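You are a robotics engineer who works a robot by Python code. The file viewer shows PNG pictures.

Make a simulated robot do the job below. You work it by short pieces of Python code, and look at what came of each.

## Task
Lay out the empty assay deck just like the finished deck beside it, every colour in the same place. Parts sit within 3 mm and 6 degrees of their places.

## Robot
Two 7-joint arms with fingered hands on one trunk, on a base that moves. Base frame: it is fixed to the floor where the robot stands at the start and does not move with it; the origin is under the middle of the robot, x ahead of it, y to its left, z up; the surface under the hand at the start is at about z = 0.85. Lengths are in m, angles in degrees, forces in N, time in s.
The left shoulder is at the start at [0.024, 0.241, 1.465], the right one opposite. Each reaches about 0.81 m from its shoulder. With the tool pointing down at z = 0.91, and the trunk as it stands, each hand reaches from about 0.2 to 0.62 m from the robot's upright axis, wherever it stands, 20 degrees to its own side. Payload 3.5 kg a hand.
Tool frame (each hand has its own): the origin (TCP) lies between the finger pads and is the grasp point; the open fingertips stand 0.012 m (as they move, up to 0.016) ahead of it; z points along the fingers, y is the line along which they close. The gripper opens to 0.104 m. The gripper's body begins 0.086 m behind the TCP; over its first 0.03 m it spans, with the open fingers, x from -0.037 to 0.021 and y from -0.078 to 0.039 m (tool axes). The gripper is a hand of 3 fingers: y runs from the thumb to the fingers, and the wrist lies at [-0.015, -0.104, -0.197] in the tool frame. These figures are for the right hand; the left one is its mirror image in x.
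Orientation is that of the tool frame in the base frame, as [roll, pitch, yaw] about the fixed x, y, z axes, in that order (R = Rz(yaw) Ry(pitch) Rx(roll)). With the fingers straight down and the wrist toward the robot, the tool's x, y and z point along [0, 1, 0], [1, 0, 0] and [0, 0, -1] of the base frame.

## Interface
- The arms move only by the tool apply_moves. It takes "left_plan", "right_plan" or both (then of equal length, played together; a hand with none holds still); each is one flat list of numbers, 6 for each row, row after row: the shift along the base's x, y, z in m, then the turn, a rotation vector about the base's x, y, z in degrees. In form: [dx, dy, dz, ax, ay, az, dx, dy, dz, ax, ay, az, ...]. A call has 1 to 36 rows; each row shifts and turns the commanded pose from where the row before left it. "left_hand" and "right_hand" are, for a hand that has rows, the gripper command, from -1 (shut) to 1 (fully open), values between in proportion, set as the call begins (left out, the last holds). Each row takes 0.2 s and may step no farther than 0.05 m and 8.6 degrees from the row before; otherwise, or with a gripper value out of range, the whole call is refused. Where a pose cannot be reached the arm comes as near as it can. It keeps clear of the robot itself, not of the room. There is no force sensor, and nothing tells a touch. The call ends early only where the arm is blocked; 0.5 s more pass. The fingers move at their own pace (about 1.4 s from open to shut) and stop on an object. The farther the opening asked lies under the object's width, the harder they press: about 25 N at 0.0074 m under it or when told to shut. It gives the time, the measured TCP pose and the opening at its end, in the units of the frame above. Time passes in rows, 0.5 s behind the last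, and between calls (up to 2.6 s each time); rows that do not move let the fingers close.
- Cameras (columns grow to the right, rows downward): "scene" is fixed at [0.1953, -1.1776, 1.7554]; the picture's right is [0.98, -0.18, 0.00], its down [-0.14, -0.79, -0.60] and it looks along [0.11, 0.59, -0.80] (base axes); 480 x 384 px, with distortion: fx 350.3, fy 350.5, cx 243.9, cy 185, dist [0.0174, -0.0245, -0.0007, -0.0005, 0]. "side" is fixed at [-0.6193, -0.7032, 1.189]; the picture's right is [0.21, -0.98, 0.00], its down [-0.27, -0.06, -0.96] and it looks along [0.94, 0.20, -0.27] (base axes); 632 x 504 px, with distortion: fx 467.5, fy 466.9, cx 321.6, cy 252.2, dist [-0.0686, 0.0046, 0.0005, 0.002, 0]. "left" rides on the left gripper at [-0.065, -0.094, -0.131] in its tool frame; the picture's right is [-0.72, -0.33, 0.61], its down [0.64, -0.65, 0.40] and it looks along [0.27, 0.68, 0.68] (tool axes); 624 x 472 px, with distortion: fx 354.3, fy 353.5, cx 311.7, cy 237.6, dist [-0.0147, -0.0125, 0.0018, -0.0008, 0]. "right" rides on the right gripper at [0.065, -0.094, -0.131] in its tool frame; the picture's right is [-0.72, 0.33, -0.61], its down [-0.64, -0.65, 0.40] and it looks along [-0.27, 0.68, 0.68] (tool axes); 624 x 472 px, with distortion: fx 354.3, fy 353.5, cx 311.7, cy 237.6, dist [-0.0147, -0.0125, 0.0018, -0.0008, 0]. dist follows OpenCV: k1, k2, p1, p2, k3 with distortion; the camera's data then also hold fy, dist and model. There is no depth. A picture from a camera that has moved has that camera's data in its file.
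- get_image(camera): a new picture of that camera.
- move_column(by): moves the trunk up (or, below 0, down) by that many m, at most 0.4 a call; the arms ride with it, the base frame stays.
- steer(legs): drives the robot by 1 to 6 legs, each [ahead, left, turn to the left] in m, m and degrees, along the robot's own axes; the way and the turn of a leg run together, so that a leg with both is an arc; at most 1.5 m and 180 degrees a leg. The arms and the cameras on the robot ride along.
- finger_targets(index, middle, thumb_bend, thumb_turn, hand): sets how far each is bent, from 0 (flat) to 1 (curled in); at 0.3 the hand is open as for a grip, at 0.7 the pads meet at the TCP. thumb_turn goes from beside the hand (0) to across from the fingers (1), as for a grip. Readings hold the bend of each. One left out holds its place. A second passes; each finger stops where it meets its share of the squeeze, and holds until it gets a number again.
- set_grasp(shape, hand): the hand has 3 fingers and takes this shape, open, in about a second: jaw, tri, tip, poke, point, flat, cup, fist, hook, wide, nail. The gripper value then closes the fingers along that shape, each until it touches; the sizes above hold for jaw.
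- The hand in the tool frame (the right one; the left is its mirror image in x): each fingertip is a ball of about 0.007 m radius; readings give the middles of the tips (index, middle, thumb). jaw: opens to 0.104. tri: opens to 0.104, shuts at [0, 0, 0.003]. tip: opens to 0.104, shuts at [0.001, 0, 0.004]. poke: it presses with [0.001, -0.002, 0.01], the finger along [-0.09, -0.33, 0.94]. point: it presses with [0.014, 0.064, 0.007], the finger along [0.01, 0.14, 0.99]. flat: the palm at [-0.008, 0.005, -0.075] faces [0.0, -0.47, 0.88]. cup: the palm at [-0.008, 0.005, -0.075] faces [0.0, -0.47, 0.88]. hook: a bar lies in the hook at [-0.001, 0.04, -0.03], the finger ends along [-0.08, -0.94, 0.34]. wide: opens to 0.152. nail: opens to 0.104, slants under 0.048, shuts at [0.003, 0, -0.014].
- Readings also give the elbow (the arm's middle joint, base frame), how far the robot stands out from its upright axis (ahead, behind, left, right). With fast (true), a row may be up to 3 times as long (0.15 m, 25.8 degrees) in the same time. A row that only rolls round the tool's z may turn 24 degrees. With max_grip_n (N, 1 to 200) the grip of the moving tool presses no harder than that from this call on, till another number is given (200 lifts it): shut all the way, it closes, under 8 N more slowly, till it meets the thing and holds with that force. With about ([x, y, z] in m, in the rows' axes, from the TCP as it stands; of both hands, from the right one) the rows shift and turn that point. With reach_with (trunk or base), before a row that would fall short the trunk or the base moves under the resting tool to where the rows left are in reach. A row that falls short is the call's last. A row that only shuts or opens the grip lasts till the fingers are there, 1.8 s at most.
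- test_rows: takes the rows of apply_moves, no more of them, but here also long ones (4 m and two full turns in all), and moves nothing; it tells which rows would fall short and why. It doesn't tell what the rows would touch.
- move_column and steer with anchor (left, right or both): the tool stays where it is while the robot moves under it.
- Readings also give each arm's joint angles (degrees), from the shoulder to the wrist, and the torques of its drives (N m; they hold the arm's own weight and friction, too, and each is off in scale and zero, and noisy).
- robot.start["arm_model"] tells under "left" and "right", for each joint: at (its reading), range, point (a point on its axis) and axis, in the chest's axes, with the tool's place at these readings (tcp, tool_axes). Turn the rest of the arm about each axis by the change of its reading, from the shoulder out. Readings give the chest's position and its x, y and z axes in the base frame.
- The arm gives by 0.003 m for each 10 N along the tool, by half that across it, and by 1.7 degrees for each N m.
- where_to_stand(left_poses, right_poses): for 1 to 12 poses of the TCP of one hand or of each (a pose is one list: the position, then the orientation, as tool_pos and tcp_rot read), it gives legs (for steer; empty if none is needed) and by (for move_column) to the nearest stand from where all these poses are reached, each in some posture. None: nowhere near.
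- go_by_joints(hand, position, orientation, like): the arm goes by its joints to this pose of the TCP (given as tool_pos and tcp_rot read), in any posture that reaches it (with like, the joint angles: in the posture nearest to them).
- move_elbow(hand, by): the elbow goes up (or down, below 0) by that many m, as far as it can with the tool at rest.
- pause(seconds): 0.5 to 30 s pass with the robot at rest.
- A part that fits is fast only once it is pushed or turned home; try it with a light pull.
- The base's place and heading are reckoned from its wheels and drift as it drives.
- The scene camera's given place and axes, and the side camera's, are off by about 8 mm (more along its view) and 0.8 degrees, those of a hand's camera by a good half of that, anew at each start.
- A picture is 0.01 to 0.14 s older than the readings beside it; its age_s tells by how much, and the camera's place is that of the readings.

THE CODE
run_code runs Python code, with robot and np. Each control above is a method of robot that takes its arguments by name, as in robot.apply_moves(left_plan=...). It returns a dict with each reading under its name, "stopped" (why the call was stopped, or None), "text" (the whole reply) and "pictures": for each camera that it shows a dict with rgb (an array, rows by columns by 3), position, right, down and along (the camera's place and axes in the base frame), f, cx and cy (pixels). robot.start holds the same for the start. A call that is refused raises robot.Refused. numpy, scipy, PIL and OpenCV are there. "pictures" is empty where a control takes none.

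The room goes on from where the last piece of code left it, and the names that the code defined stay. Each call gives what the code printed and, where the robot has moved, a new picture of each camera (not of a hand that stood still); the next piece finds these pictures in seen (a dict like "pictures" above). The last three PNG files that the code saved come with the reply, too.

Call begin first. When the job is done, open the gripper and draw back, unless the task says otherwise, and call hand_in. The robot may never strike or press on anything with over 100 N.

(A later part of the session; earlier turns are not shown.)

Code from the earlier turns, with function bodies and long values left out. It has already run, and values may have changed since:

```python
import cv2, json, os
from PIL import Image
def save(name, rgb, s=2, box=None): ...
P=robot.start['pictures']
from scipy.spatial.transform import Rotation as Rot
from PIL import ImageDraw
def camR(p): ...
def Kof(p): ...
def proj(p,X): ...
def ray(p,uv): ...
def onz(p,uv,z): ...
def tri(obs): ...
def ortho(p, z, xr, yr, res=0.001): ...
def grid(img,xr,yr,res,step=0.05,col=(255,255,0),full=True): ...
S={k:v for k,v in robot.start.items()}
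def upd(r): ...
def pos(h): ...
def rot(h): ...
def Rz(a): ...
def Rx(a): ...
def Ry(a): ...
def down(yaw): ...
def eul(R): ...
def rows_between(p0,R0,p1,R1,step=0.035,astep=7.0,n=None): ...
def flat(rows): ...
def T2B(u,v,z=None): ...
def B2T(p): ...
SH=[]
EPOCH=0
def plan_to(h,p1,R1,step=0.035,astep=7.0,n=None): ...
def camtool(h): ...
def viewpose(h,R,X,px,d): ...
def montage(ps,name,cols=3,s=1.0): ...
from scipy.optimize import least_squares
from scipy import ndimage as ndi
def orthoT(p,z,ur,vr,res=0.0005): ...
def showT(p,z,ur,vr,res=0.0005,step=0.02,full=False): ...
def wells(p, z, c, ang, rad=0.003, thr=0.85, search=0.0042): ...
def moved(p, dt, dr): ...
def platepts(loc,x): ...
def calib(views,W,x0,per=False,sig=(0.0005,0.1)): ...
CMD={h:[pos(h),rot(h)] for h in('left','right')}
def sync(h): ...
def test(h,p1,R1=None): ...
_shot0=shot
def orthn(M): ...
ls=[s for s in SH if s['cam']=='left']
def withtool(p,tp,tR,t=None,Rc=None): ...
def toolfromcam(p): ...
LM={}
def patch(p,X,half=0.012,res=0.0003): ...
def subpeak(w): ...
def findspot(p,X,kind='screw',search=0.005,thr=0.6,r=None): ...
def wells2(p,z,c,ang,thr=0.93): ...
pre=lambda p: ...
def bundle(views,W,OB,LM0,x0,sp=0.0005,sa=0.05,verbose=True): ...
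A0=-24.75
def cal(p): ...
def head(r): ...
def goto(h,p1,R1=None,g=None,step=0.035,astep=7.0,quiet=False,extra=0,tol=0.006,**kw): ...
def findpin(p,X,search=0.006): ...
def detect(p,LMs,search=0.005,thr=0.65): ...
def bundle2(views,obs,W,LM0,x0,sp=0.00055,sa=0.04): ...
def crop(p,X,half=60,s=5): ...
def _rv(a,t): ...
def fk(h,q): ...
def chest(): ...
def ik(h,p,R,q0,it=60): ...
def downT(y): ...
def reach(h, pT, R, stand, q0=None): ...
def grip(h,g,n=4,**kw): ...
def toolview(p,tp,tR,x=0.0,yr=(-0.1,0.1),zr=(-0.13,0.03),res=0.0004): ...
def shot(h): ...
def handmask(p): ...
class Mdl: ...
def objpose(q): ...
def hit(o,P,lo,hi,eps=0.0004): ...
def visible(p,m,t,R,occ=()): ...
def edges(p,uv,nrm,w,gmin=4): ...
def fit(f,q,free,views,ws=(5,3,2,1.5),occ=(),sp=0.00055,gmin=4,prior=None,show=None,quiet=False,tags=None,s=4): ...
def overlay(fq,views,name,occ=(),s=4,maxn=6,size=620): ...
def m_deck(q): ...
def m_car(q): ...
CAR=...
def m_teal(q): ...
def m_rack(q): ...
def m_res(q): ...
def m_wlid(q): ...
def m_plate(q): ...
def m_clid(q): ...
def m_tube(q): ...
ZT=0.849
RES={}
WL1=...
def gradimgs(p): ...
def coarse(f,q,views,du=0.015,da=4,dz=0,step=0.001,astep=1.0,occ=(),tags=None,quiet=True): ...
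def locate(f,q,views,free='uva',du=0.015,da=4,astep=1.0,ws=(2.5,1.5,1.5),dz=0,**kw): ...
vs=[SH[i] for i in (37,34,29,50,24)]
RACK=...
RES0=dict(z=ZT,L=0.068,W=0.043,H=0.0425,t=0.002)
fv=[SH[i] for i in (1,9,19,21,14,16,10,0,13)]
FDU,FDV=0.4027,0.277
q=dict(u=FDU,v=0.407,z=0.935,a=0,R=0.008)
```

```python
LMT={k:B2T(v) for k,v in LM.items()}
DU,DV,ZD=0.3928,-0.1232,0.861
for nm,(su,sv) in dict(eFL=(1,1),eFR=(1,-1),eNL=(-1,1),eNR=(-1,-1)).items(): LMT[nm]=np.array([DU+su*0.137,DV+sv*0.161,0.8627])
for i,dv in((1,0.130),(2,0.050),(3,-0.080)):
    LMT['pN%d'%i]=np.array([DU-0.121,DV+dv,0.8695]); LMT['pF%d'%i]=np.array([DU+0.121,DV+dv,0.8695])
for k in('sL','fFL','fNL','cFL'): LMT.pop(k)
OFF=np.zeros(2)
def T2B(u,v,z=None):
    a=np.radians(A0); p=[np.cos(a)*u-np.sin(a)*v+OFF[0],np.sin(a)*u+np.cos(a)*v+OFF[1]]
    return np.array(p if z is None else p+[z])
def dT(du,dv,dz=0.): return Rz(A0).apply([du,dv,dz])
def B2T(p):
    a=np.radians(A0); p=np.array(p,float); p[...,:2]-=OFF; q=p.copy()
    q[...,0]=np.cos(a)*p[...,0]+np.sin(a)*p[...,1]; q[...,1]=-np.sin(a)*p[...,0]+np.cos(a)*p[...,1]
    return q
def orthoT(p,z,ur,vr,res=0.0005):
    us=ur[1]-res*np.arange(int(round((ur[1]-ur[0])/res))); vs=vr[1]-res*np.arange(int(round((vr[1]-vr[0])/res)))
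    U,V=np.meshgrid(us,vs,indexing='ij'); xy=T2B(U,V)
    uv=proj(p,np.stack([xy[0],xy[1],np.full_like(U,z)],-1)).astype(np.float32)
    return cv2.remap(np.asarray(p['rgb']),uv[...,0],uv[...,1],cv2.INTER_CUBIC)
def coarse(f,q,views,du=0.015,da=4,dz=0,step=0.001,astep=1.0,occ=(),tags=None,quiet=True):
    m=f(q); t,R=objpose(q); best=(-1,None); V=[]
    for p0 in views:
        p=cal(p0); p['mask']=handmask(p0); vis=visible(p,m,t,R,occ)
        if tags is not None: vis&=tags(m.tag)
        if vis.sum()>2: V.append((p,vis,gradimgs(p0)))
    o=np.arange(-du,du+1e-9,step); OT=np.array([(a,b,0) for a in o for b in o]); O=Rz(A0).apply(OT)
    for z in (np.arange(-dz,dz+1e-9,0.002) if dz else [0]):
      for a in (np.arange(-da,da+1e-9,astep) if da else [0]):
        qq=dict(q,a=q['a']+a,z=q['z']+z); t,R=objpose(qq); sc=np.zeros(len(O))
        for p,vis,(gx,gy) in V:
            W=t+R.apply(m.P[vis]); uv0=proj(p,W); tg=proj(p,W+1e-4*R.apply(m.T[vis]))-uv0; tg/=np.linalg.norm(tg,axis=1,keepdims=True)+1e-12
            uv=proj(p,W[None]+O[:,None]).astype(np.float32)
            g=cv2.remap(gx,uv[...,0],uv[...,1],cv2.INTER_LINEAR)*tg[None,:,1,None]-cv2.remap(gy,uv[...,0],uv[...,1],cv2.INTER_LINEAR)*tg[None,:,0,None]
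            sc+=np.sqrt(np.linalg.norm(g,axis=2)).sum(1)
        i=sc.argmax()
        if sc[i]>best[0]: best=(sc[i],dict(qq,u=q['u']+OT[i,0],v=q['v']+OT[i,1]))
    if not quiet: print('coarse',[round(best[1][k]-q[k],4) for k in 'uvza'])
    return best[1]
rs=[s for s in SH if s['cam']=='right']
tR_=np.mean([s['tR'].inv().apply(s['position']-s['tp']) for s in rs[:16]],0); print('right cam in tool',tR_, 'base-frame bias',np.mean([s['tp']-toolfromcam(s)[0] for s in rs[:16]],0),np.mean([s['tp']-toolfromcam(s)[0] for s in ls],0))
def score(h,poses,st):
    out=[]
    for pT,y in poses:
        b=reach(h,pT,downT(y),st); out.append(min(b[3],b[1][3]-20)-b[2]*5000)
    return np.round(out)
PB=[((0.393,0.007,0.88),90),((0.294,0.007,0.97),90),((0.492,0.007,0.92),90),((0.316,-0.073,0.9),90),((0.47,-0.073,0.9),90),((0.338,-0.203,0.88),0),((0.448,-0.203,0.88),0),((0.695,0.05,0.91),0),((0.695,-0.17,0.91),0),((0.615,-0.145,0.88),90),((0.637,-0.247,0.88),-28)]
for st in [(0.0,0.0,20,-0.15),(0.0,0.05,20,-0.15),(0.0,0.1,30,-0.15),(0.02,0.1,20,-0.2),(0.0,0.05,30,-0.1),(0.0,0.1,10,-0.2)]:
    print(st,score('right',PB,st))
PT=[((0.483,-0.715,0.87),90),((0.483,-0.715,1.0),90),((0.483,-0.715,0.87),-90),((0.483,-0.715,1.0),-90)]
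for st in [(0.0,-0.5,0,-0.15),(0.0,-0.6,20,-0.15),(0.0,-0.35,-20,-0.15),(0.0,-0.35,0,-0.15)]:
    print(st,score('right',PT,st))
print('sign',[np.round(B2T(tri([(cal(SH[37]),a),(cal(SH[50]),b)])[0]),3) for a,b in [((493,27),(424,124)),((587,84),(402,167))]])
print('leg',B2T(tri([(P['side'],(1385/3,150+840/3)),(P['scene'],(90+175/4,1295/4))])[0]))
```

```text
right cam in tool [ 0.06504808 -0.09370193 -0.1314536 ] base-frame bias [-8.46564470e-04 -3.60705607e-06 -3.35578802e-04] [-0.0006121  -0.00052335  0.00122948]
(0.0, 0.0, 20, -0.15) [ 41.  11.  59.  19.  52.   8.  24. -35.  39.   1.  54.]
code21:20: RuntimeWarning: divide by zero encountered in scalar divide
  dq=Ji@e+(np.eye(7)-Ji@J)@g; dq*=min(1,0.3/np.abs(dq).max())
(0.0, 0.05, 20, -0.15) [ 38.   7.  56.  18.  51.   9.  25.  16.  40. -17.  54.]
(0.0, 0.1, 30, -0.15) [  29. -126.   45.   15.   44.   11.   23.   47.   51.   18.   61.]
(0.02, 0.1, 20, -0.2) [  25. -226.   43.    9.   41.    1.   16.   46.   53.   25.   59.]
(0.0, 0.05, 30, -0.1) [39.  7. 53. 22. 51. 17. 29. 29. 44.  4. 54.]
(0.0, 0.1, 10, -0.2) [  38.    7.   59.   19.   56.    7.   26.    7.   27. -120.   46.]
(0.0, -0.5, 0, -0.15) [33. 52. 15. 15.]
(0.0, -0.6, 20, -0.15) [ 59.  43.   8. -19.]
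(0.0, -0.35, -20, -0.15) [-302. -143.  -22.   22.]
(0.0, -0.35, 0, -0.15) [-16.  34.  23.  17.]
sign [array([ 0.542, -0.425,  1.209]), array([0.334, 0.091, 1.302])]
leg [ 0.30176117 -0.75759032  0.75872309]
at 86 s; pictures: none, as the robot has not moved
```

```python
print('sign',B2T(onz(cal(SH[35]),[(436,108),(534,127)],0.85)),B2T(onz(cal(SH[36]),[(487,122)],0.85)),B2T(tri([(cal(SH[37]),(470,100)),(cal(SH[35]),(508,20))])[0]))
def resync(h):
    p=shot(h); tp,tR=toolfromcam(p); CMD[h]=[0.35*p['tp']+0.65*tp,Rot.concatenate([tR,p['tR']]).mean()]; return p
def stand():
    x,y,hd=S['robot x, y, heading']; t=B2T([x,y,0]); return np.array([t[0],t[1],hd-A0,S['chest position'][2]-1.465])
def drive(*goals,anchor=None):
    global EPOCH
    u,v,hd,_=stand(); legs=[]
    for g in goals:
        d=Rz(-hd).apply([g[0]-u,g[1]-v,0]); turn=g[2]-hd
        if abs(turn)>0.5: legs.append([0.,0.,float(turn)]); d=Rz(-turn).apply(d)
        if np.linalg.norm(d)>0.002: legs.append([float(d[0]),float(d[1]),0.])
        u,v,hd=g
    r=upd(robot.steer(legs=legs,**({'anchor':anchor} if anchor else {}))); EPOCH+=1
    t=head(r)
    for h in CMD: resync(h)
    print('stand',np.round(stand(),3),t if r['stopped'] or 'bump' in t or 'short' in t else '')
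    return r
def column(dz,anchor='both'):
    by=float(dz-stand()[3]); r=upd(robot.move_column(by=by,**({'anchor':anchor} if anchor else {})))
    for h in CMD: resync(h)
    print('stand',np.round(stand(),3),head(r) if r['stopped'] or 'short' in r['text'] else ''); return r
def body(f,l,z):
    x,y,hd=S['robot x, y, heading']; return np.array([x,y,0])+Rz(hd).apply([f,l,z])
def bodyR(yaw,pit=0): return down(S['robot x, y, heading'][2]+yaw)*Rx(pit)
def where():
    for h in CMD: print(h,np.round(B2T(pos(h)),4),'yaw',round((S[h+'_tcp_rot'][2]-90-A0+180)%360-180,1),S[h+'_joint angles'],'elbow',np.round(B2T(S[h+'_elbow']),2),'w',S[h+'_grip_width'])
goto('left',body(0.44,0.22,1.12),bodyR(-10,-15))
goto('right',body(0.42,-0.25,1.08),bodyR(20,-10))
column(-0.14); where()
drive((0.0,-0.55,10)); where()
```

```text
sign [[ 0.6828094  -0.85174217  0.85      ]
 [ 0.68523701 -1.22069492  0.85      ]] [ 0.67357677 -0.86726036  0.85      ] [ 0.8050082  -0.95468923  0.97303775]
left err mm [ 1.4 -0.4  2.3] deg [-0.03  0.41  0.1 ] w 0.1037
right err mm [ 0.3 -0.7 -1.4] deg [-0.45  0.37 -0.2 ] w 0.1036
stand [-3.000e-03 -1.000e-03  2.495e+01 -1.390e-01] 
left [0.3049 0.3865 1.1232] yaw 14.9 [56.9, 66.9, -59.4, 139.1, 34.1, -71.0, 62.6] elbow [-0.07  0.53  1.25] w 0.1037
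right [ 0.4823 -0.0504  1.0801] yaw 44.8 [87.6, 77.4, -100.1, 135.4, 39.8, -47.9, 57.1] elbow [ 0.34 -0.42  1.31] w 0.1036
stand [ 2.000e-03 -5.600e-01  1.025e+01 -1.400e-01] 
left [ 0.3894 -0.2618  1.1209] yaw 0.6 [56.8, 66.8, -59.4, 139.1, 34.0, -71.0, 62.7] elbow [ 0.07 -0.03  1.26] w 0.1037
right [ 0.4539 -0.7293  1.0797] yaw 30.2 [87.6, 77.2, -100.1, 135.4, 39.8, -48.0, 57.2] elbow [ 0.22 -1.05  1.31] w 0.1036
at 98 s; pictures: scene, right, left, side
```

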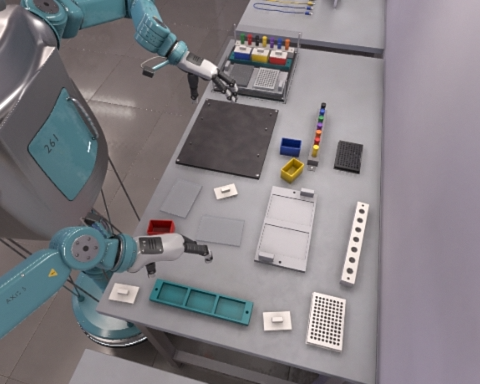

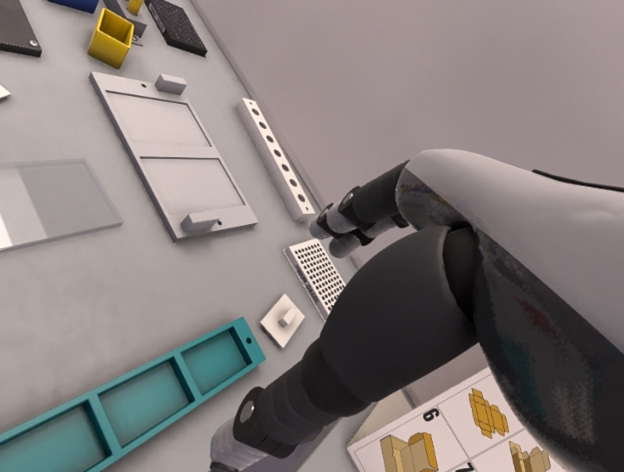

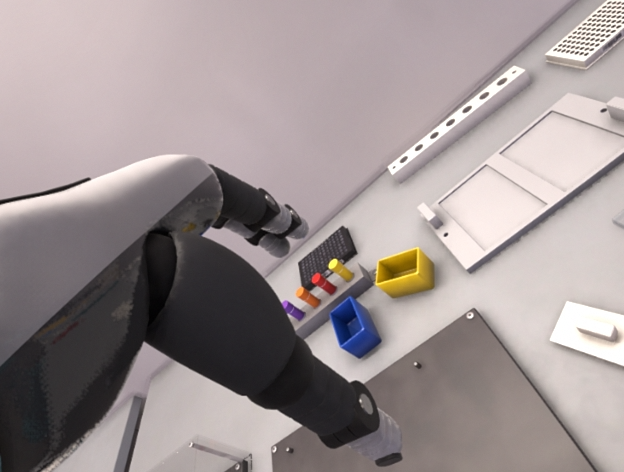

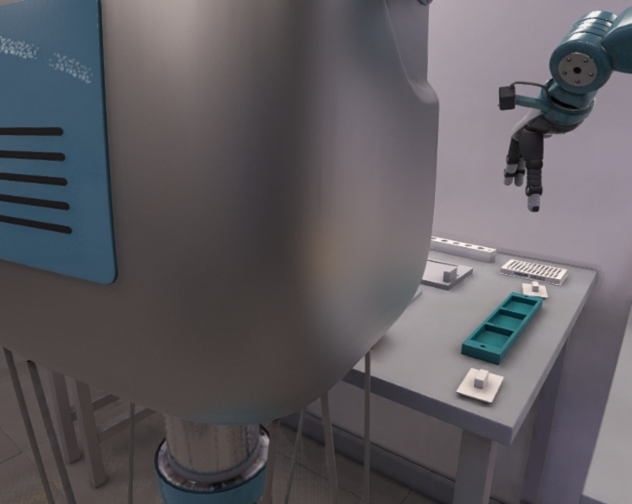

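```python
def m_deck0(q):
    m=Mdl(); m.box((0,0),0.2895,0.3385,-0.012,0,(20,20),bot=False)
    for su in(-1,1):
        for sv in(-1,1): m.circ((su*0.137,sv*0.161),0.0042,0.0012,8,'s')
    return m.done()
def setframe(du,dv,da,about=(DU,DV)):
    # the deck is seen displaced by du,dv,da in the present frame: move the frame with it
    global A0,OFF
    c=T2B(about[0]+du,about[1]+dv); A0+=da; OFF=np.zeros(2); OFF=c-T2B(*about)
def lmobs(views,search,names=None):
    LMb={k:T2B(*v) for k,v in LMT.items() if names is None or k in names}; out=[]
    for k,p0 in enumerate(views):
        p=cal(p0); mk=handmask(p0)
        for n,uv in detect(p,LMb,search,thr=0.7):
            if mk[int(np.clip(uv[1],0,471)),int(np.clip(uv[0],0,623))]==0: out.append((k,n,uv))
    return out
def reloc(views,search=0.003,rough=False,names=None,apply=True,sa=1.0):
    if rough:
        q=coarse(m_deck0,dict(u=DU,v=DV,z=ZD,a=0),views,0.024,2.5,step=0.0015,astep=0.5); print('rough',round(q['u']-DU,4),round(q['v']-DV,4),q['a']); setframe(q['u']-DU,q['v']-DV,q['a'])
    ob=lmobs(views,search,names); V=[cal(p) for p in views]; nv=len(V); c=np.array([DU,DV,0])
    def f(x,raw=False):
        e=x[3:].reshape(-1,3)*0.001; r=[]
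        for k,n,uv in ob:
            X=Rz(x[2]).apply(LMT[n]-c)+c+[x[0]*0.001,x[1]*0.001,0]; r.append((proj(V[k],T2B(*X)-e[k])-uv))
        if raw: return np.array(r)
        return np.concatenate([np.ravel(r)/0.3]+[e.ravel()/0.0006/3]*9+[x[:3]/[20,20,sa]])
    so=least_squares(f,np.zeros(3+3*nv),loss='cauchy',f_scale=3); so=least_squares(f,so.x,loss='cauchy',f_scale=1.5); x=so.x
    rr=np.linalg.norm(f(x,True),axis=1) if ob else np.zeros(0); sd=np.sqrt(np.diag(np.linalg.pinv(so.jac.T@so.jac)))
    print('reloc',np.round(x[:3],2),'+-',np.round(sd[:3],2),' '.join(f'{k}{n}:{r:.1f}' for (k,n,_),r in zip(ob,rr)),'e',np.round(x[3:],1))
    if apply: setframe(x[0]*0.001,x[1]*0.001,x[2])
    return x
def look(h,XT,yaw,pit=0,rol=0,px=None,d=0.33,zmin=0.97,**kw):
    px=px or ((170,240) if h=='right' else (455,240))
    R=downT(yaw)*Rx(pit)*Ry(rol); p1=viewpose(h,R,T2B(*XT),px,d); p1[2]=max(p1[2],zmin)
    t=test(h,p1,R)
    if 'every' not in t: print('not reachable',np.round(B2T(p1),3),t); return None
    goto(h,p1,R,extra=1,quiet=True,**kw); return shot(h)
l1=look('left',(0.45,-0.15,0.861),15,15,0,d=0.40,zmin=1.05)
reloc([l1,SH[-2] if SH[-2]['cam']=='left' else SH[-3]],rough=True)
r1=look('right',(0.483,-0.715,0.865),45,15,px=(150,230),d=0.36)
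r2=look('right',(0.483,-0.715,0.865),90,10,px=(150,200),d=0.34)
TEAL=locate(m_teal,dict(u=0.483,v=-0.715,z=ZT,a=0,L=0.262,W=0.056,H=0.018,r=0.0033,px=0.077,pl=0.070,pw=0.046),[r1,r2],['u','v','a','L','W','H','r','px','pl','pw'],show='a.png')
where()
```

```text
rough -0.0045 -0.0045 0.0
reloc [ 0.58 -0.11 -0.11] +- [0.47 0.46 0.05] 0pN2:0.3 0pF1:0.1 0pF2:0.0 0pF3:0.1 0eFR:0.1 1pF1:0.0 1pF3:0.1 1eFR:0.1 e [-0.3  0.1  0.4  0.3 -0.1  0. ]
u=480.06(0.45) v=-719.16(0.45) a=0.04(0.02) L=261.86(0.33) W=55.54(0.10) H=16.93(0.26) r=3.59(0.08) px=76.86(0.09) pl=70.03(0.11) pw=46.30(0.11) | n=300/300 in=1.00 med=0.11 emax=0.5
left [ 0.3882 -0.0886  1.0975] yaw 15.0 [63.8, 69.6, -56.0, 103.2, 69.3, -80.2, 34.7] elbow [ 0.07 -0.02  1.28] w 0.1037
right [ 0.5856 -0.778   1.0295] yaw 90.2 [84.0, 46.6, -91.5, 61.9, 114.1, -69.7, -71.0] elbow [ 0.34 -0.94  1.29] w 0.1036
at 103 s; pictures: scene, right, left, side, a.png
```

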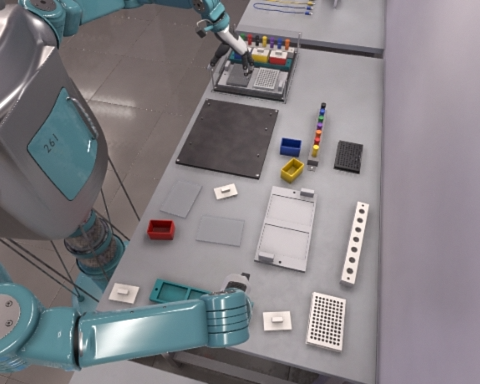

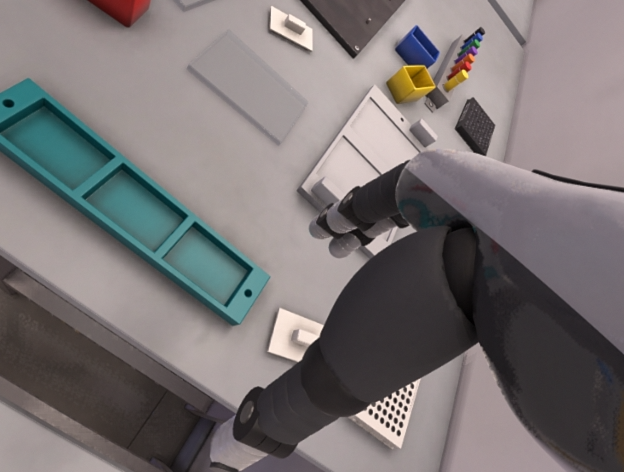

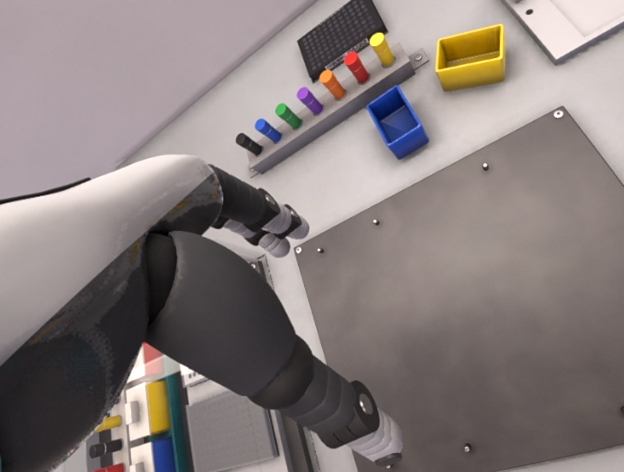

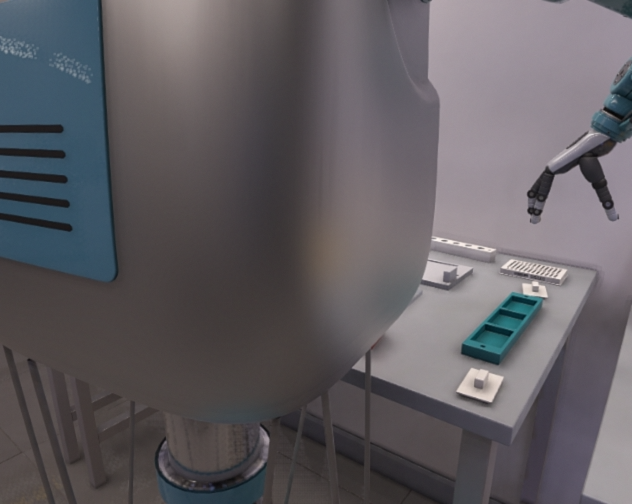

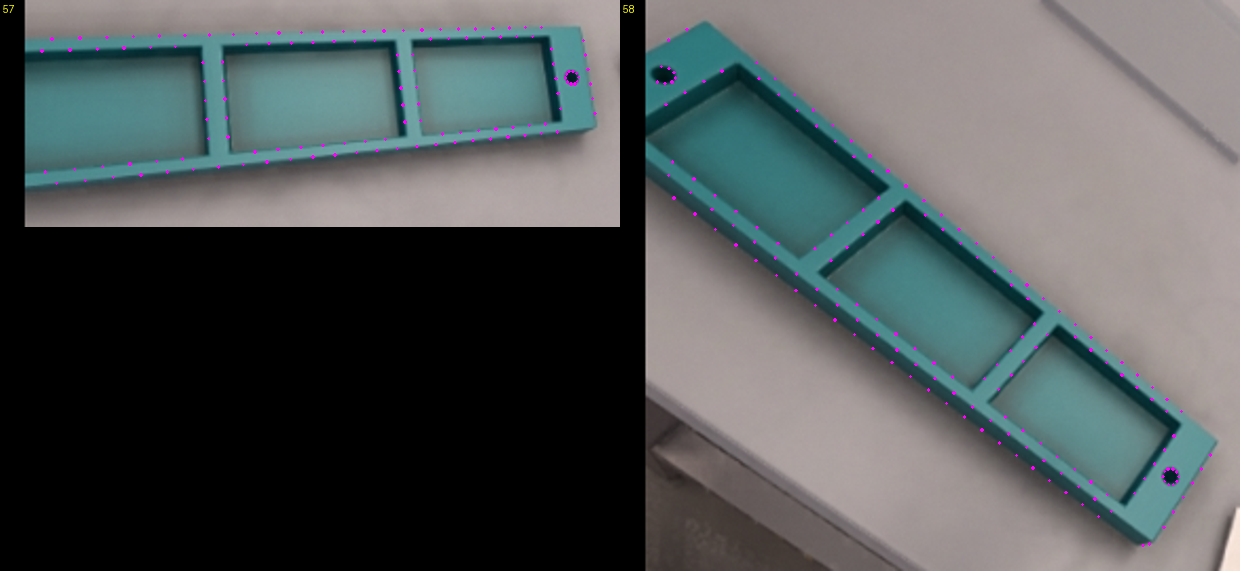

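```python
def gw(w): return float(np.clip(w/0.052-1,-1,1))
def gT(h,u,v,z,yaw=None,R=None,**kw):
    return goto(h,T2B(u,v,z),R if R is not None else (None if yaw is None else downT(yaw)),**kw)
def rel(h,du=0,dv=0,dz=0,**kw): return goto(h,CMD[h][0]+dT(du,dv,dz),**kw)
def tcpT(p):
    tp,tR=toolfromcam(p); return B2T(0.35*p['tp']+0.65*tp)
def cmderr(p):
    tp,tR=toolfromcam(p); return np.round(Rz(-A0).apply(0.35*p['tp']+0.65*tp-p['cp'])*1000,1),np.round(Rz(-A0).apply((tR*p['cR'].inv()).as_rotvec(degrees=True)),2)
q=TEAL
gT('right',q['u']-0.001,q['v'],0.91,90+q['a'],g=gw(0.080),extra=2); r3=shot('right'); print(cmderr(r3))
TEAL=fit(m_teal,TEAL,['u','v','a','H'],[r1,r2,r3],ws=(2,1.5))
q=TEAL
gT('right',q['u']-0.001,q['v'],ZT+0.015,90+q['a'],step=0.012,extra=1); r4=shot('right'); print(cmderr(r4))
r=grip('right',-1,6); print(S['right_grip_width'],S['right_fingertips'],head(r))
r5=shot('right')
rel('right',dz=0.03,step=0.008,extra=1); r6=shot('right'); print(cmderr(r6))
ALL=['u','v','z','a','rx','ry']
q6=fit(m_teal,dict(TEAL,z=ZT+0.03,rx=0,ry=0),ALL,[r6],ws=(8,5,3,2,1.5),show='a.png')
montage([r3,r4,r5,r6],'b.png',cols=2)
```

```text
right err mm [1.2 0.3 1.2] deg [-0.04 -0.09 -0.09] w 0.0824
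(array([0.7, 2.1, 1.2]), array([ 0.12, -0.05,  0.1 ]))
u=480.32(0.37) v=-718.99(0.35) a=0.05(0.02) H=17.09(0.16) | n=429/434 in=0.99 med=0.13 emax=0.8
right err mm [ 0.3  0.6 -0.1] deg [ 0.05 -0.13 -0.09] w 0.0801
(array([0.6, 1.5, 0.6]), array([ 0.11, -0.18,  0.12]))
0.0451 [[0.0068, 0.03, 0.004], [-0.0107, 0.0303, 0.0037], [0.0, -0.0354, 0.0028]] right joints allow a turn about the tool's z of: [20.0, -120.0]
right err mm [-1.1  0.7 -0.1] deg [-0.04 -0.09 -0.09] w 0.0452
(array([-0.7,  0.5, -0. ]), array([ 0.05, -0.01,  0.07]))
u=481.20(0.55) v=-720.54(0.56) z=878.95(0.56) a=0.13(0.04) rx=-0.09(0.14) ry=0.01(0.06) | n=121/127 in=0.90 med=0.20 emax=0.0
at 110 s; pictures: scene, right, side, a.png, b.png
```

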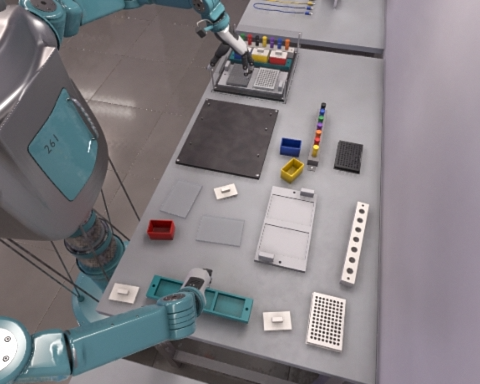

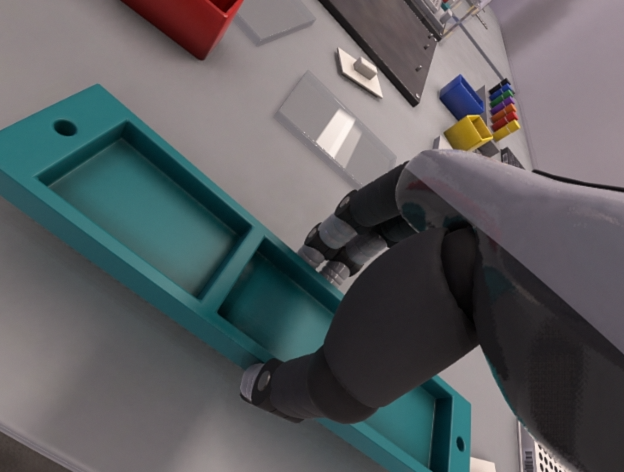

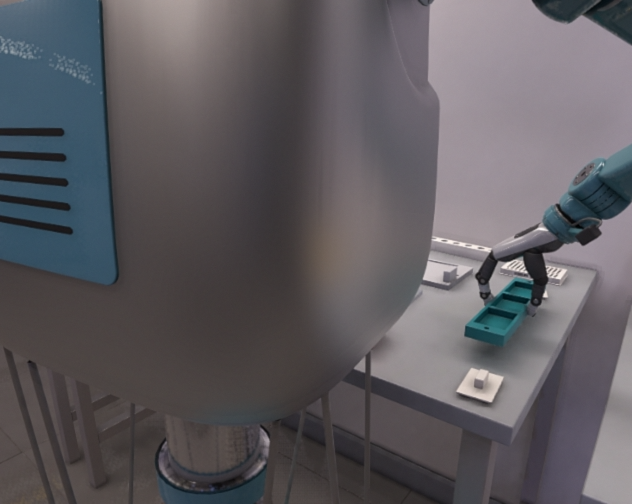

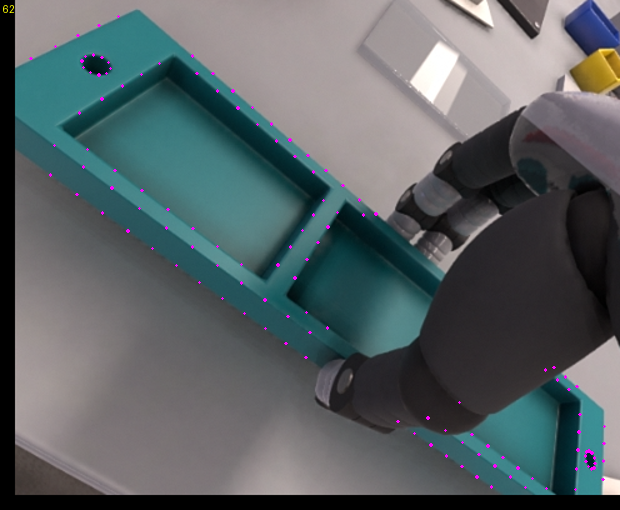

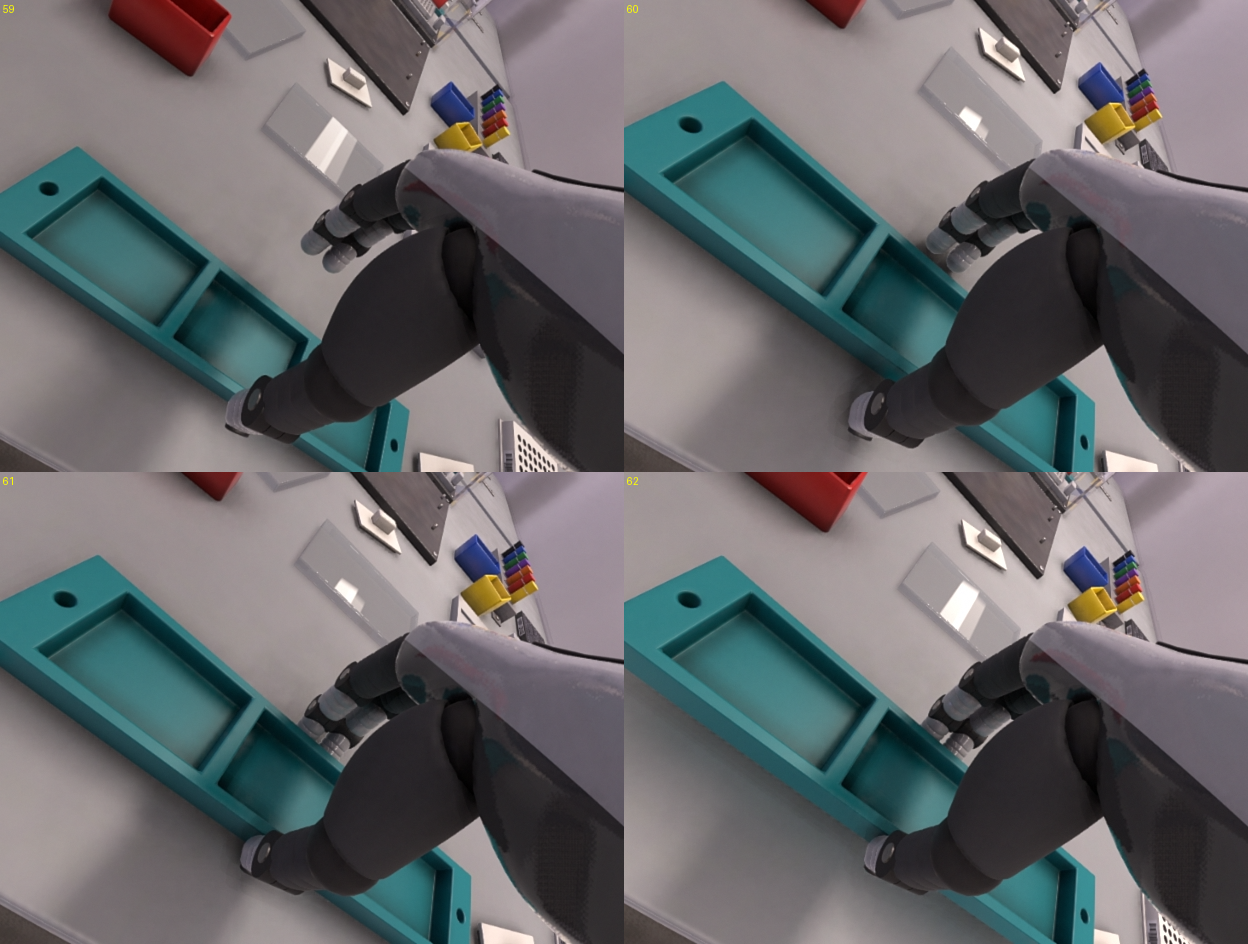

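```python
def inhand(q,p):
    # pose of the part in the frame of the tool, as the same picture's camera data give it
    tp,tR=toolfromcam(p); t,R=objpose(q); t=t-np.asarray(q['_e'][0]) if '_e' in q and len(q['_e'])==1 else t
    return tR.inv().apply(t-tp),tR.inv()*R
def poseq(q,t,R):
    T=B2T(t); Rl=Rz(-A0)*R; a=q['a']
    for i in range(4):
        rv=(Rz(-a)*Rl).as_rotvec(degrees=True); a+=rv[2]
    rv=(Rz(-a)*Rl).as_rotvec(degrees=True)
    return dict(q,u=T[0],v=T[1],z=T[2],a=a,rx=rv[0],ry=rv[1])
def held(q,G,p):
    tp,tR=toolfromcam(p); return poseq(q,tp+tR.apply(G[0]),tR*G[1])
G=inhand(q6,r6); print(np.round(G[0]*1000,1),eul(G[1]))
rel('right',dz=0.11,step=0.02)
gT('left',0.42,-0.33,1.10,R=downT(-10)*Rx(0))
drive((0.0,0.0,12)); where()
l1=look('left',(0.40,-0.05,0.861),-25,10,0,d=0.38,zmin=1.04)
rr=shot('right')
reloc([l1,rr],rough=True)
```

```text
[-2.3 -2.3 15. ] [179.86, -0.02, 179.99]
right err mm [-0.3  1.6  0.5] deg [-0.04 -0.09 -0.09] w 0.0452
left err mm [-0.2 -0.  -2.4] deg [0.2  0.11 0.26] w 0.1037
stand [-5.0000e-03 -5.0000e-03  1.1959e+01 -1.3800e-01] 
left [0.4087 0.2365 1.0977] yaw -8.2 [65.4, 46.9, -63.6, 123.7, 49.3, -80.5, 49.4] elbow [0.15 0.48 1.23] w 0.1037
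right [ 0.4775 -0.1503  1.0046] yaw 91.7 [78.0, 61.0, -93.3, 96.7, 112.6, -50.2, -58.1] elbow [ 0.3  -0.44  1.28] w 0.0449
rough -0.0015 0.003 0.0
reloc [0.46 0.29 0.31] +- [0.44 0.45 0.04] 0eFL:0.1 0eNL:0.0 0pN1:0.0 0pF1:0.0 0pF2:0.1 1fNR:0.3 1eNL:0.2 1pN1:0.1 1pN2:1.0 1pF3:0.1 e [-0.   0.4 -0.1  0.  -0.4  0.1]
at 119 s; pictures: scene, right, left, side
```

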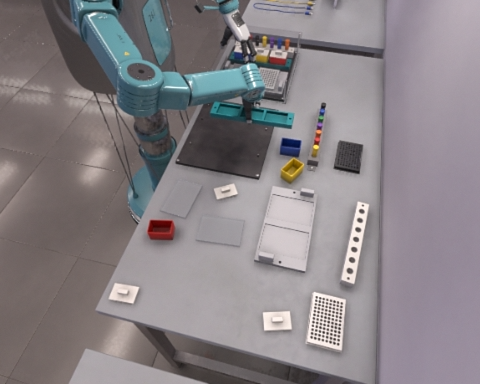

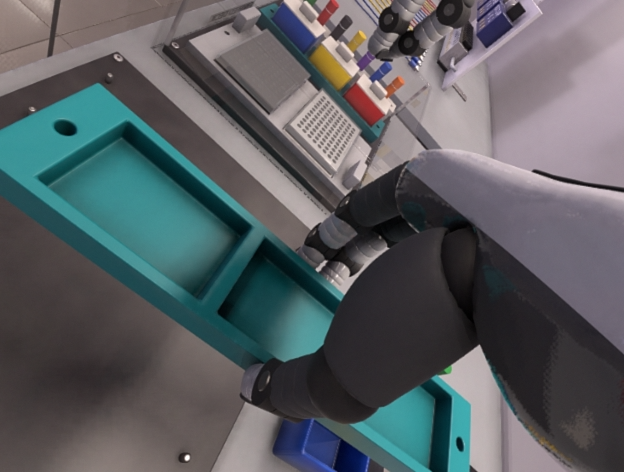

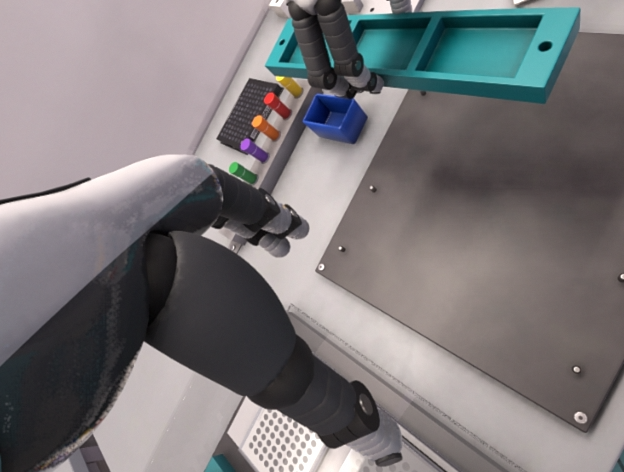

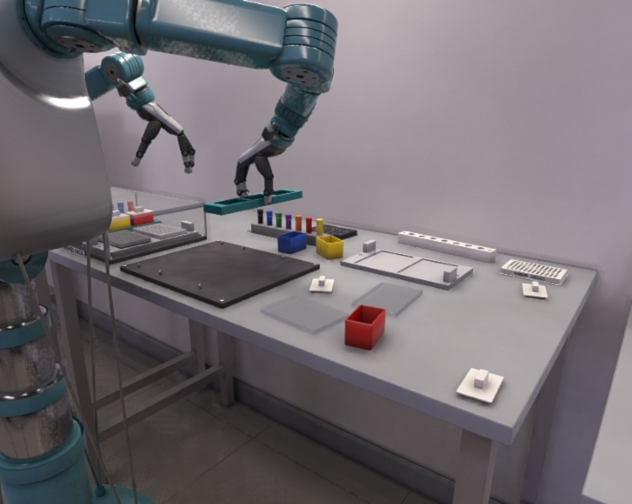

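```python
def pinview(p0,search=0.0025,names=None,sp=0.0007,sr=0.05,quiet=False):
    ob=lmobs([p0],search,names); p=cal(p0)
    if not ob: print('no landmarks'); return dict(p,fixed=True,mask=handmask(p0))
    X=np.array([T2B(*LMT[n]) for _,n,_ in ob]); uv=np.array([o[2] for o in ob])
    f=lambda x: np.concatenate([(proj(moved(p,x[:3]*0.001,np.radians(x[3:])),X)-uv).ravel()/0.15]+[x[:3]*0.001/sp/3,x[3:]/sr/3]*9)
    so=least_squares(f,np.zeros(6),loss='cauchy',f_scale=4); so=least_squares(f,so.x,loss='cauchy',f_scale=2); x=so.x
    q=moved(p,x[:3]*0.001,np.radians(x[3:])); q['fixed']=True; q['mask']=handmask(p0)
    if not quiet: print('pin',p0['cam'],np.round(x,2),' '.join(f'{o[1]}:{r:.1f}' for o,r in zip(ob,np.linalg.norm(proj(q,X)-uv,axis=1))))
    return q
def toolfor(G,q):
    t,R=objpose(q); tR=R*G[1].inv(); return t-tR.apply(G[0]),tR
def showq(q,tg,nm=''):
    da=(q['a']-tg['a']+90)%180-90
    print(nm,'off mm: du %.2f dv %.2f dz %.2f  da %.2f rx %.2f ry %.2f'%((q['u']-tg['u'])*1e3,(q['v']-tg['v'])*1e3,(q['z']-tg['z'])*1e3,da,q.get('rx',0),q.get('ry',0)))
def correct(h,q,tg,dz=None,tilt=True,**kw):
    # move the hand so that the part goes from pose q to pose tg
    t0,R0=objpose(q); tg=dict(tg); tg['a']=q['a']+(tg['a']-q['a']+90)%180-90
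    if dz is not None: tg['z']=q['z']+dz
    if not tilt: tg['rx']=q.get('rx',0); tg['ry']=q.get('ry',0)
    else: tg['rx']=tg['ry']=0
    t1,R1=objpose(tg); dR=R1*R0.inv(); p0,Rr=CMD[h]
    return goto(h,t1+dR.apply(p0-t0),dR*Rr,**kw)
l1=look('left',(0.385,-0.073,0.865),-20,10,0,px=(470,190),d=0.42,zmin=1.04)
TG_TEAL=dict(TEAL,u=DU,v=DV+0.050,z=ZD,a=0,rx=0,ry=0)
p1,R1=toolfor(G,dict(TG_TEAL,z=0.93)); goto('right',p1,R1)
l1=shot('left'); rr=shot('right'); reloc([l1,rr])
p1,R1=toolfor(G,dict(TG_TEAL,z=0.8745)); goto('right',p1,R1,step=0.012,extra=1)
l2=shot('left'); rr=shot('right'); print(cmderr(rr))
vl,vr_=pinview(l2),pinview(rr)
q0=held(TEAL,G,rr); showq(q0,TG_TEAL,'from grip')
for nm,vs in(('left',[vl]),('right',[vr_]),('both',[vl,vr_])):
    q=fit(m_teal,q0,ALL,vs,ws=(3,2,1.5),sp=0.0001 if nm!='both' else 0.0003,show='a.png',quiet=True); showq(q,TG_TEAL,nm+' %.2f'%q['_in'])
```

```text
right err mm [-0.1 -0.3 -0.1] deg [ 0.07 -0.01 -0.14] w 0.0449
reloc [-0.18  1.06 -0.01] +- [0.49 0.51 0.07] 0eFL:0.1 0cNR:0.2 0eNL:0.1 0pN1:0.2 0pF1:0.2 1fNR:0.2 1eNL:0.1 e [-0.  -0.1  0.7  0.   0.1  0.2]
right err mm [-2.  -1.2 -0.5] deg [ 0.11  0.08 -0.13] w 0.0449
(array([-0.8, -0.5,  0. ]), array([ 0.24,  0.17, -0.13]))
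pin left [-0.45 -0.3  -0.89  0.01  0.   -0.02] eFL:0.1 cNR:0.1 eNL:0.1 pN1:0.1 pF1:0.1
pin right [-0.29 -0.17  0.23 -0.01 -0.   -0.01] eNL:0.2 pN1:0.2
from grip off mm: du -0.57 dv 0.40 dz 13.79  da -0.13 rx 0.24 ry 0.17
left 0.93 off mm: du -1.44 dv 0.46 dz 13.05  da -0.74 rx 0.10 ry 0.04
right 0.87 off mm: du -1.12 dv 0.26 dz 13.43  da -0.64 rx 0.70 ry 0.03
both 0.91 off mm: du -1.30 dv 0.44 dz 13.17  da -0.68 rx 0.63 ry -0.04
at 123 s; pictures: scene, right, left, side, a.png
```

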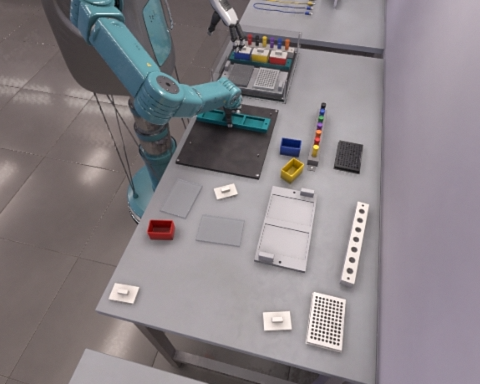

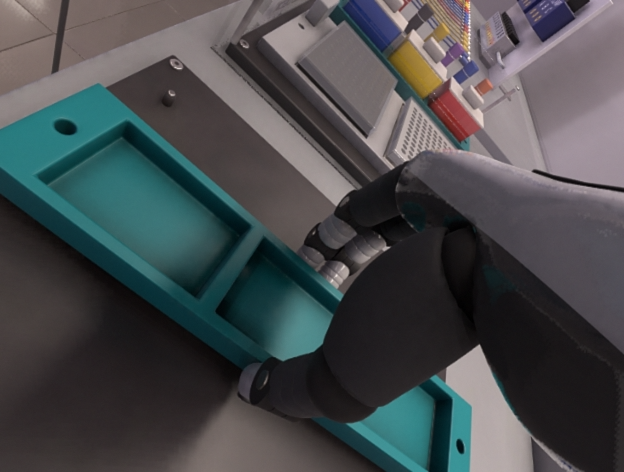

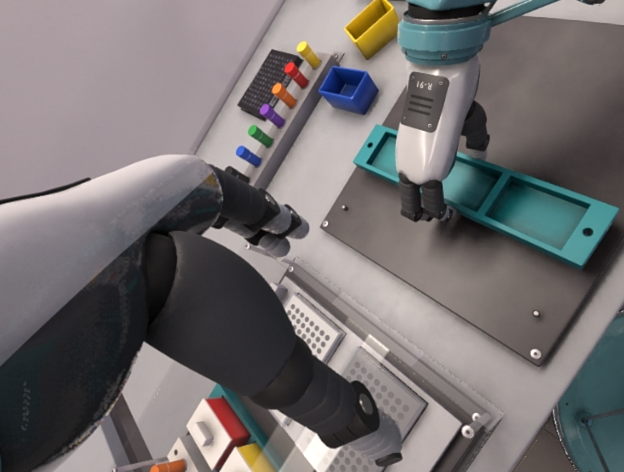

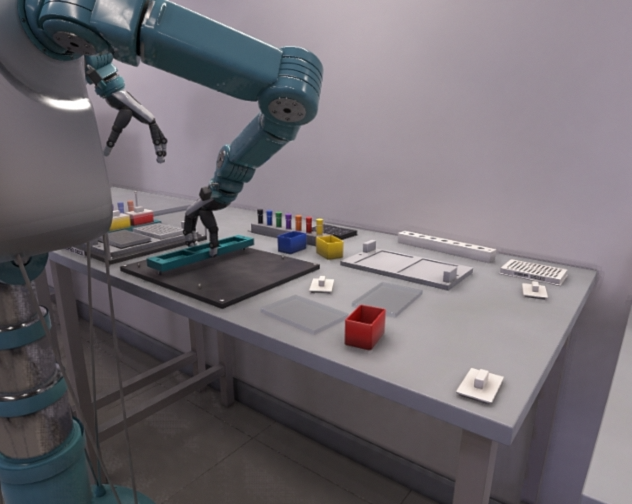

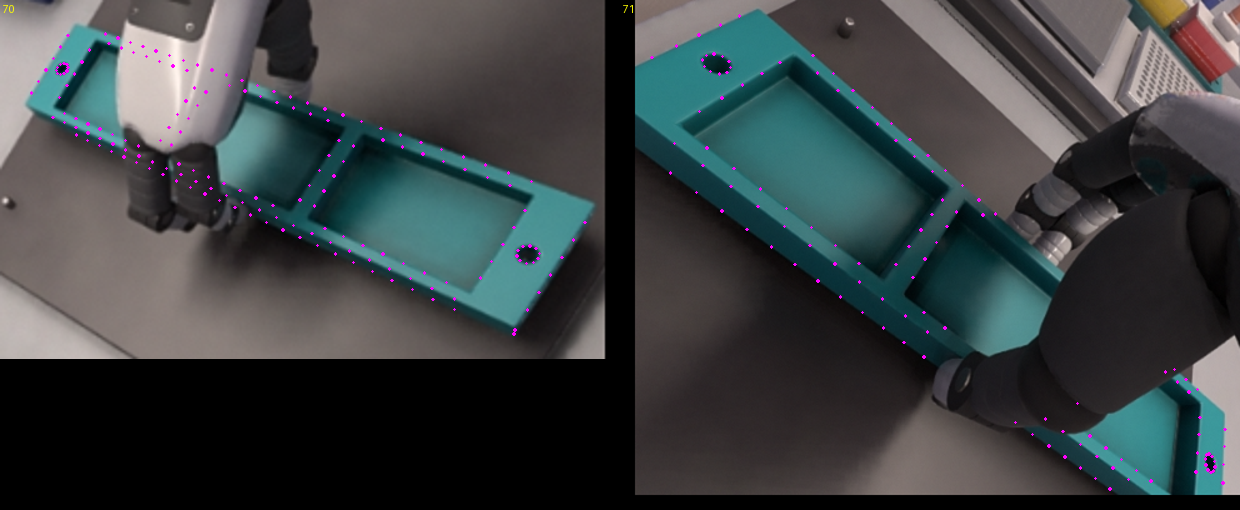

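```python
def shot(h):
    p=_shot0(h)
    if h in CMD:
        p['cp'],p['cR']=CMD[h][0].copy(),CMD[h][1]; p['tips']=np.array(S[h+'_fingertips'])
        o='left' if h=='right' else 'right'; p['other']=(o,pos(o),rot(o),np.array(S[o+'_fingertips']),np.array(S[o+'_elbow']))
        m=handmask(p); o,tp,tR,tips,el=p['other']; sx=1 if o=='right' else -1; pc=cal(p)
        W=lambda a: tp+tR.apply(np.array(a)*[sx,1,1]); Wt=lambda a: tp+tR.apply(a)
        caps=[(Wt(tips[2]),0.009,Wt(tips[2]+[0,-0.004,-0.02]),0.011),(Wt(tips[2]+[0,-0.004,-0.02]),0.011,W([0,-0.028,-0.08]),0.019),
              (W([-0.002,0.038,-0.075]),0.022,W([-0.005,-0.04,-0.125]),0.034),(W([-0.005,-0.04,-0.125]),0.036,W([-0.015,-0.104,-0.197]),0.048),(W([-0.015,-0.104,-0.197]),0.048,el,0.05),(W([0.065,-0.094,-0.131]),0.025,W([0.0,-0.06,-0.14]),0.012)]
        for i in(0,1):
            k=np.array([tips[i][0]*1.3,0.5*tips[i][1]+0.033,-0.03]); caps+=[(Wt(tips[i]),0.009,Wt(k),0.011),(Wt(k),0.011,Wt([tips[i][0]*1.3,0.04,-0.07]),0.012)]
        for a,ra,b,rb in caps:
            for t in np.linspace(0,1,14):
                X=(1-t)*a+t*b; dpt=(X-pc['position'])@pc['along']
                if dpt<0.04: continue
                uv=proj(pc,X)
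                if uv[0]>-2000: cv2.circle(m,(int(uv[0]),int(uv[1])),int(354*((1-t)*ra+t*rb)/dpt*1.1),255,-1)
    return p
def measure(f,q0,tg,cams=('left','right'),free=ALL,ws=(3,2,1.5),show='a.png',each=True,names=None,pin=True,**kw):
    ps=[shot(h) for h in cams]; vs=[pinview(p,names=names,quiet=True) if pin else p for p in ps]
    if each and len(vs)>1:
        for v in vs:
            q=fit(f,q0,free,[v],ws=ws,sp=0.0001,quiet=True,**kw); showq(q,tg,'  '+v['cam']+' n%d %.2f'%(q['_n'],q['_in']))
    q=fit(f,q0,free,vs,ws=ws,sp=0.0003,show=show,quiet=True,**kw); showq(q,tg,'fit n%d %.2f'%(q['_n'],q['_in'])); q['_v']=vs
    return q
correct('right',q,TG_TEAL,dz=-0.002,tilt=False,extra=2)
q=measure(m_teal,dict(TG_TEAL,z=q['z']-0.002),TG_TEAL)
def endserr(q,tg,L=0.121):
    da=np.radians((q['a']-tg['a']+90)%180-90); return np.hypot(q['u']-tg['u'],abs(q['v']-tg['v'])+abs(da)*L)
print(endserr(q,TG_TEAL))
```

```text
right err mm [ 0.6  0.2 -0.3] deg [0.2  0.04 0.08] w 0.0449
  left n125 0.98 off mm: du 1.28 dv 1.28 dz 11.14  da 0.10 rx 0.31 ry 0.07
  right n107 0.95 off mm: du 1.19 dv 1.56 dz 11.15  da 0.22 rx 0.78 ry -0.11
fit n245 0.94 off mm: du 1.30 dv 1.45 dz 10.96  da 0.19 rx 0.68 ry -0.13
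0.0022722363201159446
at 124 s; pictures: scene, side, a.png
```

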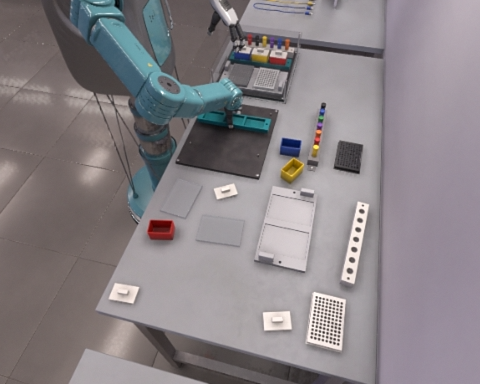

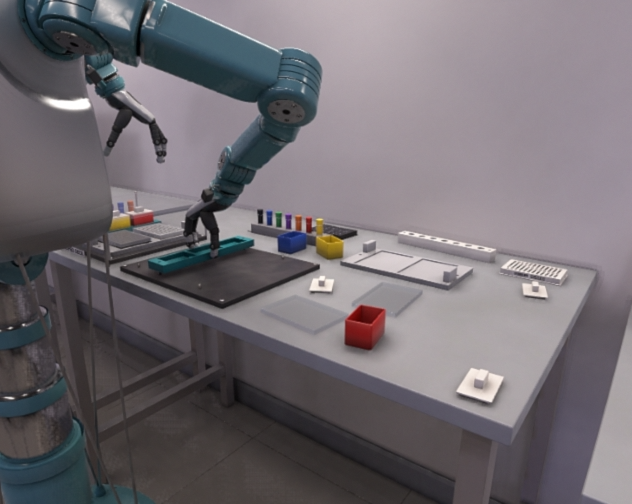

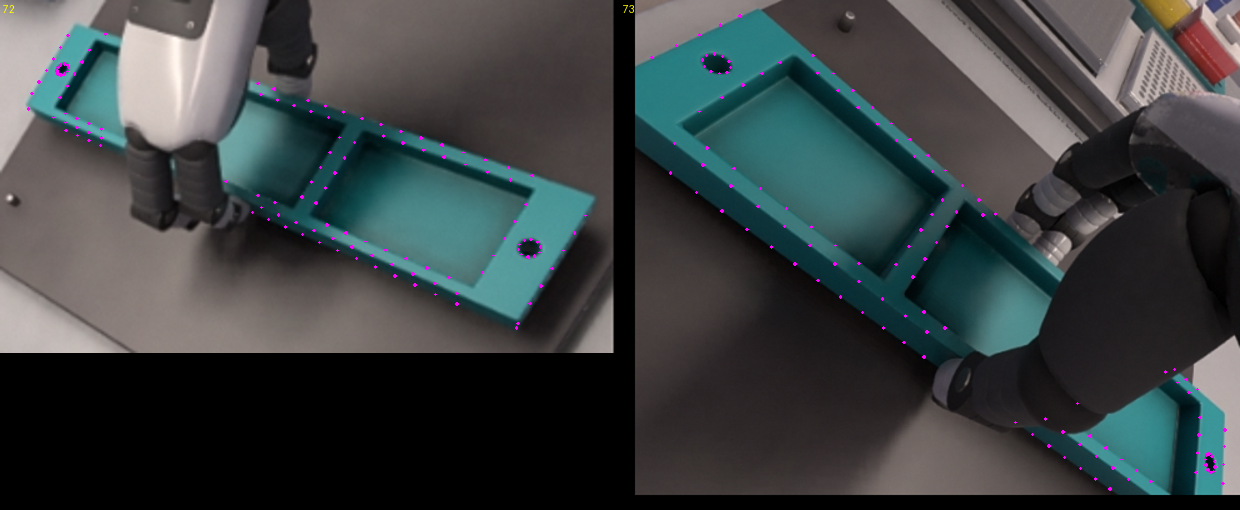

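```python
print(cmderr(SH[-1]))
upd(robot.pause(seconds=1.0)); q=measure(m_teal,q,TG_TEAL,each=False,show=None); print(cmderr(SH[-1]),S['chest position'],S['right_joint angles'])
rel('right',extra=2,quiet=True); q=measure(m_teal,q,TG_TEAL,each=False,show=None); print(cmderr(SH[-1]),S['chest position'],S['right_joint angles'])
for i in range(2):
    correct('right',q,TG_TEAL,dz=0,tilt=False,extra=2,quiet=True); q=measure(m_teal,dict(TG_TEAL,z=q['z']),TG_TEAL,each=False,show=None); print(cmderr(SH[-1]),S['chest position'],S['right_joint angles'])
```

```text
(array([ 1. ,  1.3, -0.5]), array([0.27, 0.08, 0.08]))
fit n245 0.92 off mm: du 1.36 dv 1.37 dz 11.04  da 0.27 rx 0.72 ry -0.17
(array([ 1. ,  1.2, -0.5]), array([0.26, 0.07, 0.06])) [0.0118, -0.0062, 1.325] [67.3, 49.9, -104.0, 103.3, 85.5, -28.2, -33.2]
fit n244 0.94 off mm: du 1.39 dv 1.38 dz 11.03  da 0.33 rx 0.72 ry -0.18
(array([ 1. ,  1.2, -0.5]), array([0.26, 0.07, 0.06])) [0.0118, -0.0062, 1.325] [67.3, 49.9, -104.0, 103.3, 85.5, -28.2, -33.2]
fit n248 0.94 off mm: du 0.56 dv -1.31 dz 10.83  da 0.70 rx 0.44 ry -0.30
(array([ 0.7,  0.1, -1. ]), array([ 0.1 ,  0.11, -0.08])) [0.0119, -0.0061, 1.325] [67.1, 50.5, -104.1, 103.8, 84.6, -27.9, -32.2]
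fit n246 0.95 off mm: du -1.32 dv -0.45 dz 10.96  da 0.15 rx 0.46 ry -0.20
(array([-1. , -1.2, -0.9]), array([ 0.12,  0.1 , -0.03])) [0.0118, -0.0062, 1.325] [67.0, 50.5, -104.2, 104.4, 82.9, -27.7, -30.2]
at 127 s; pictures: scene, right, side
```

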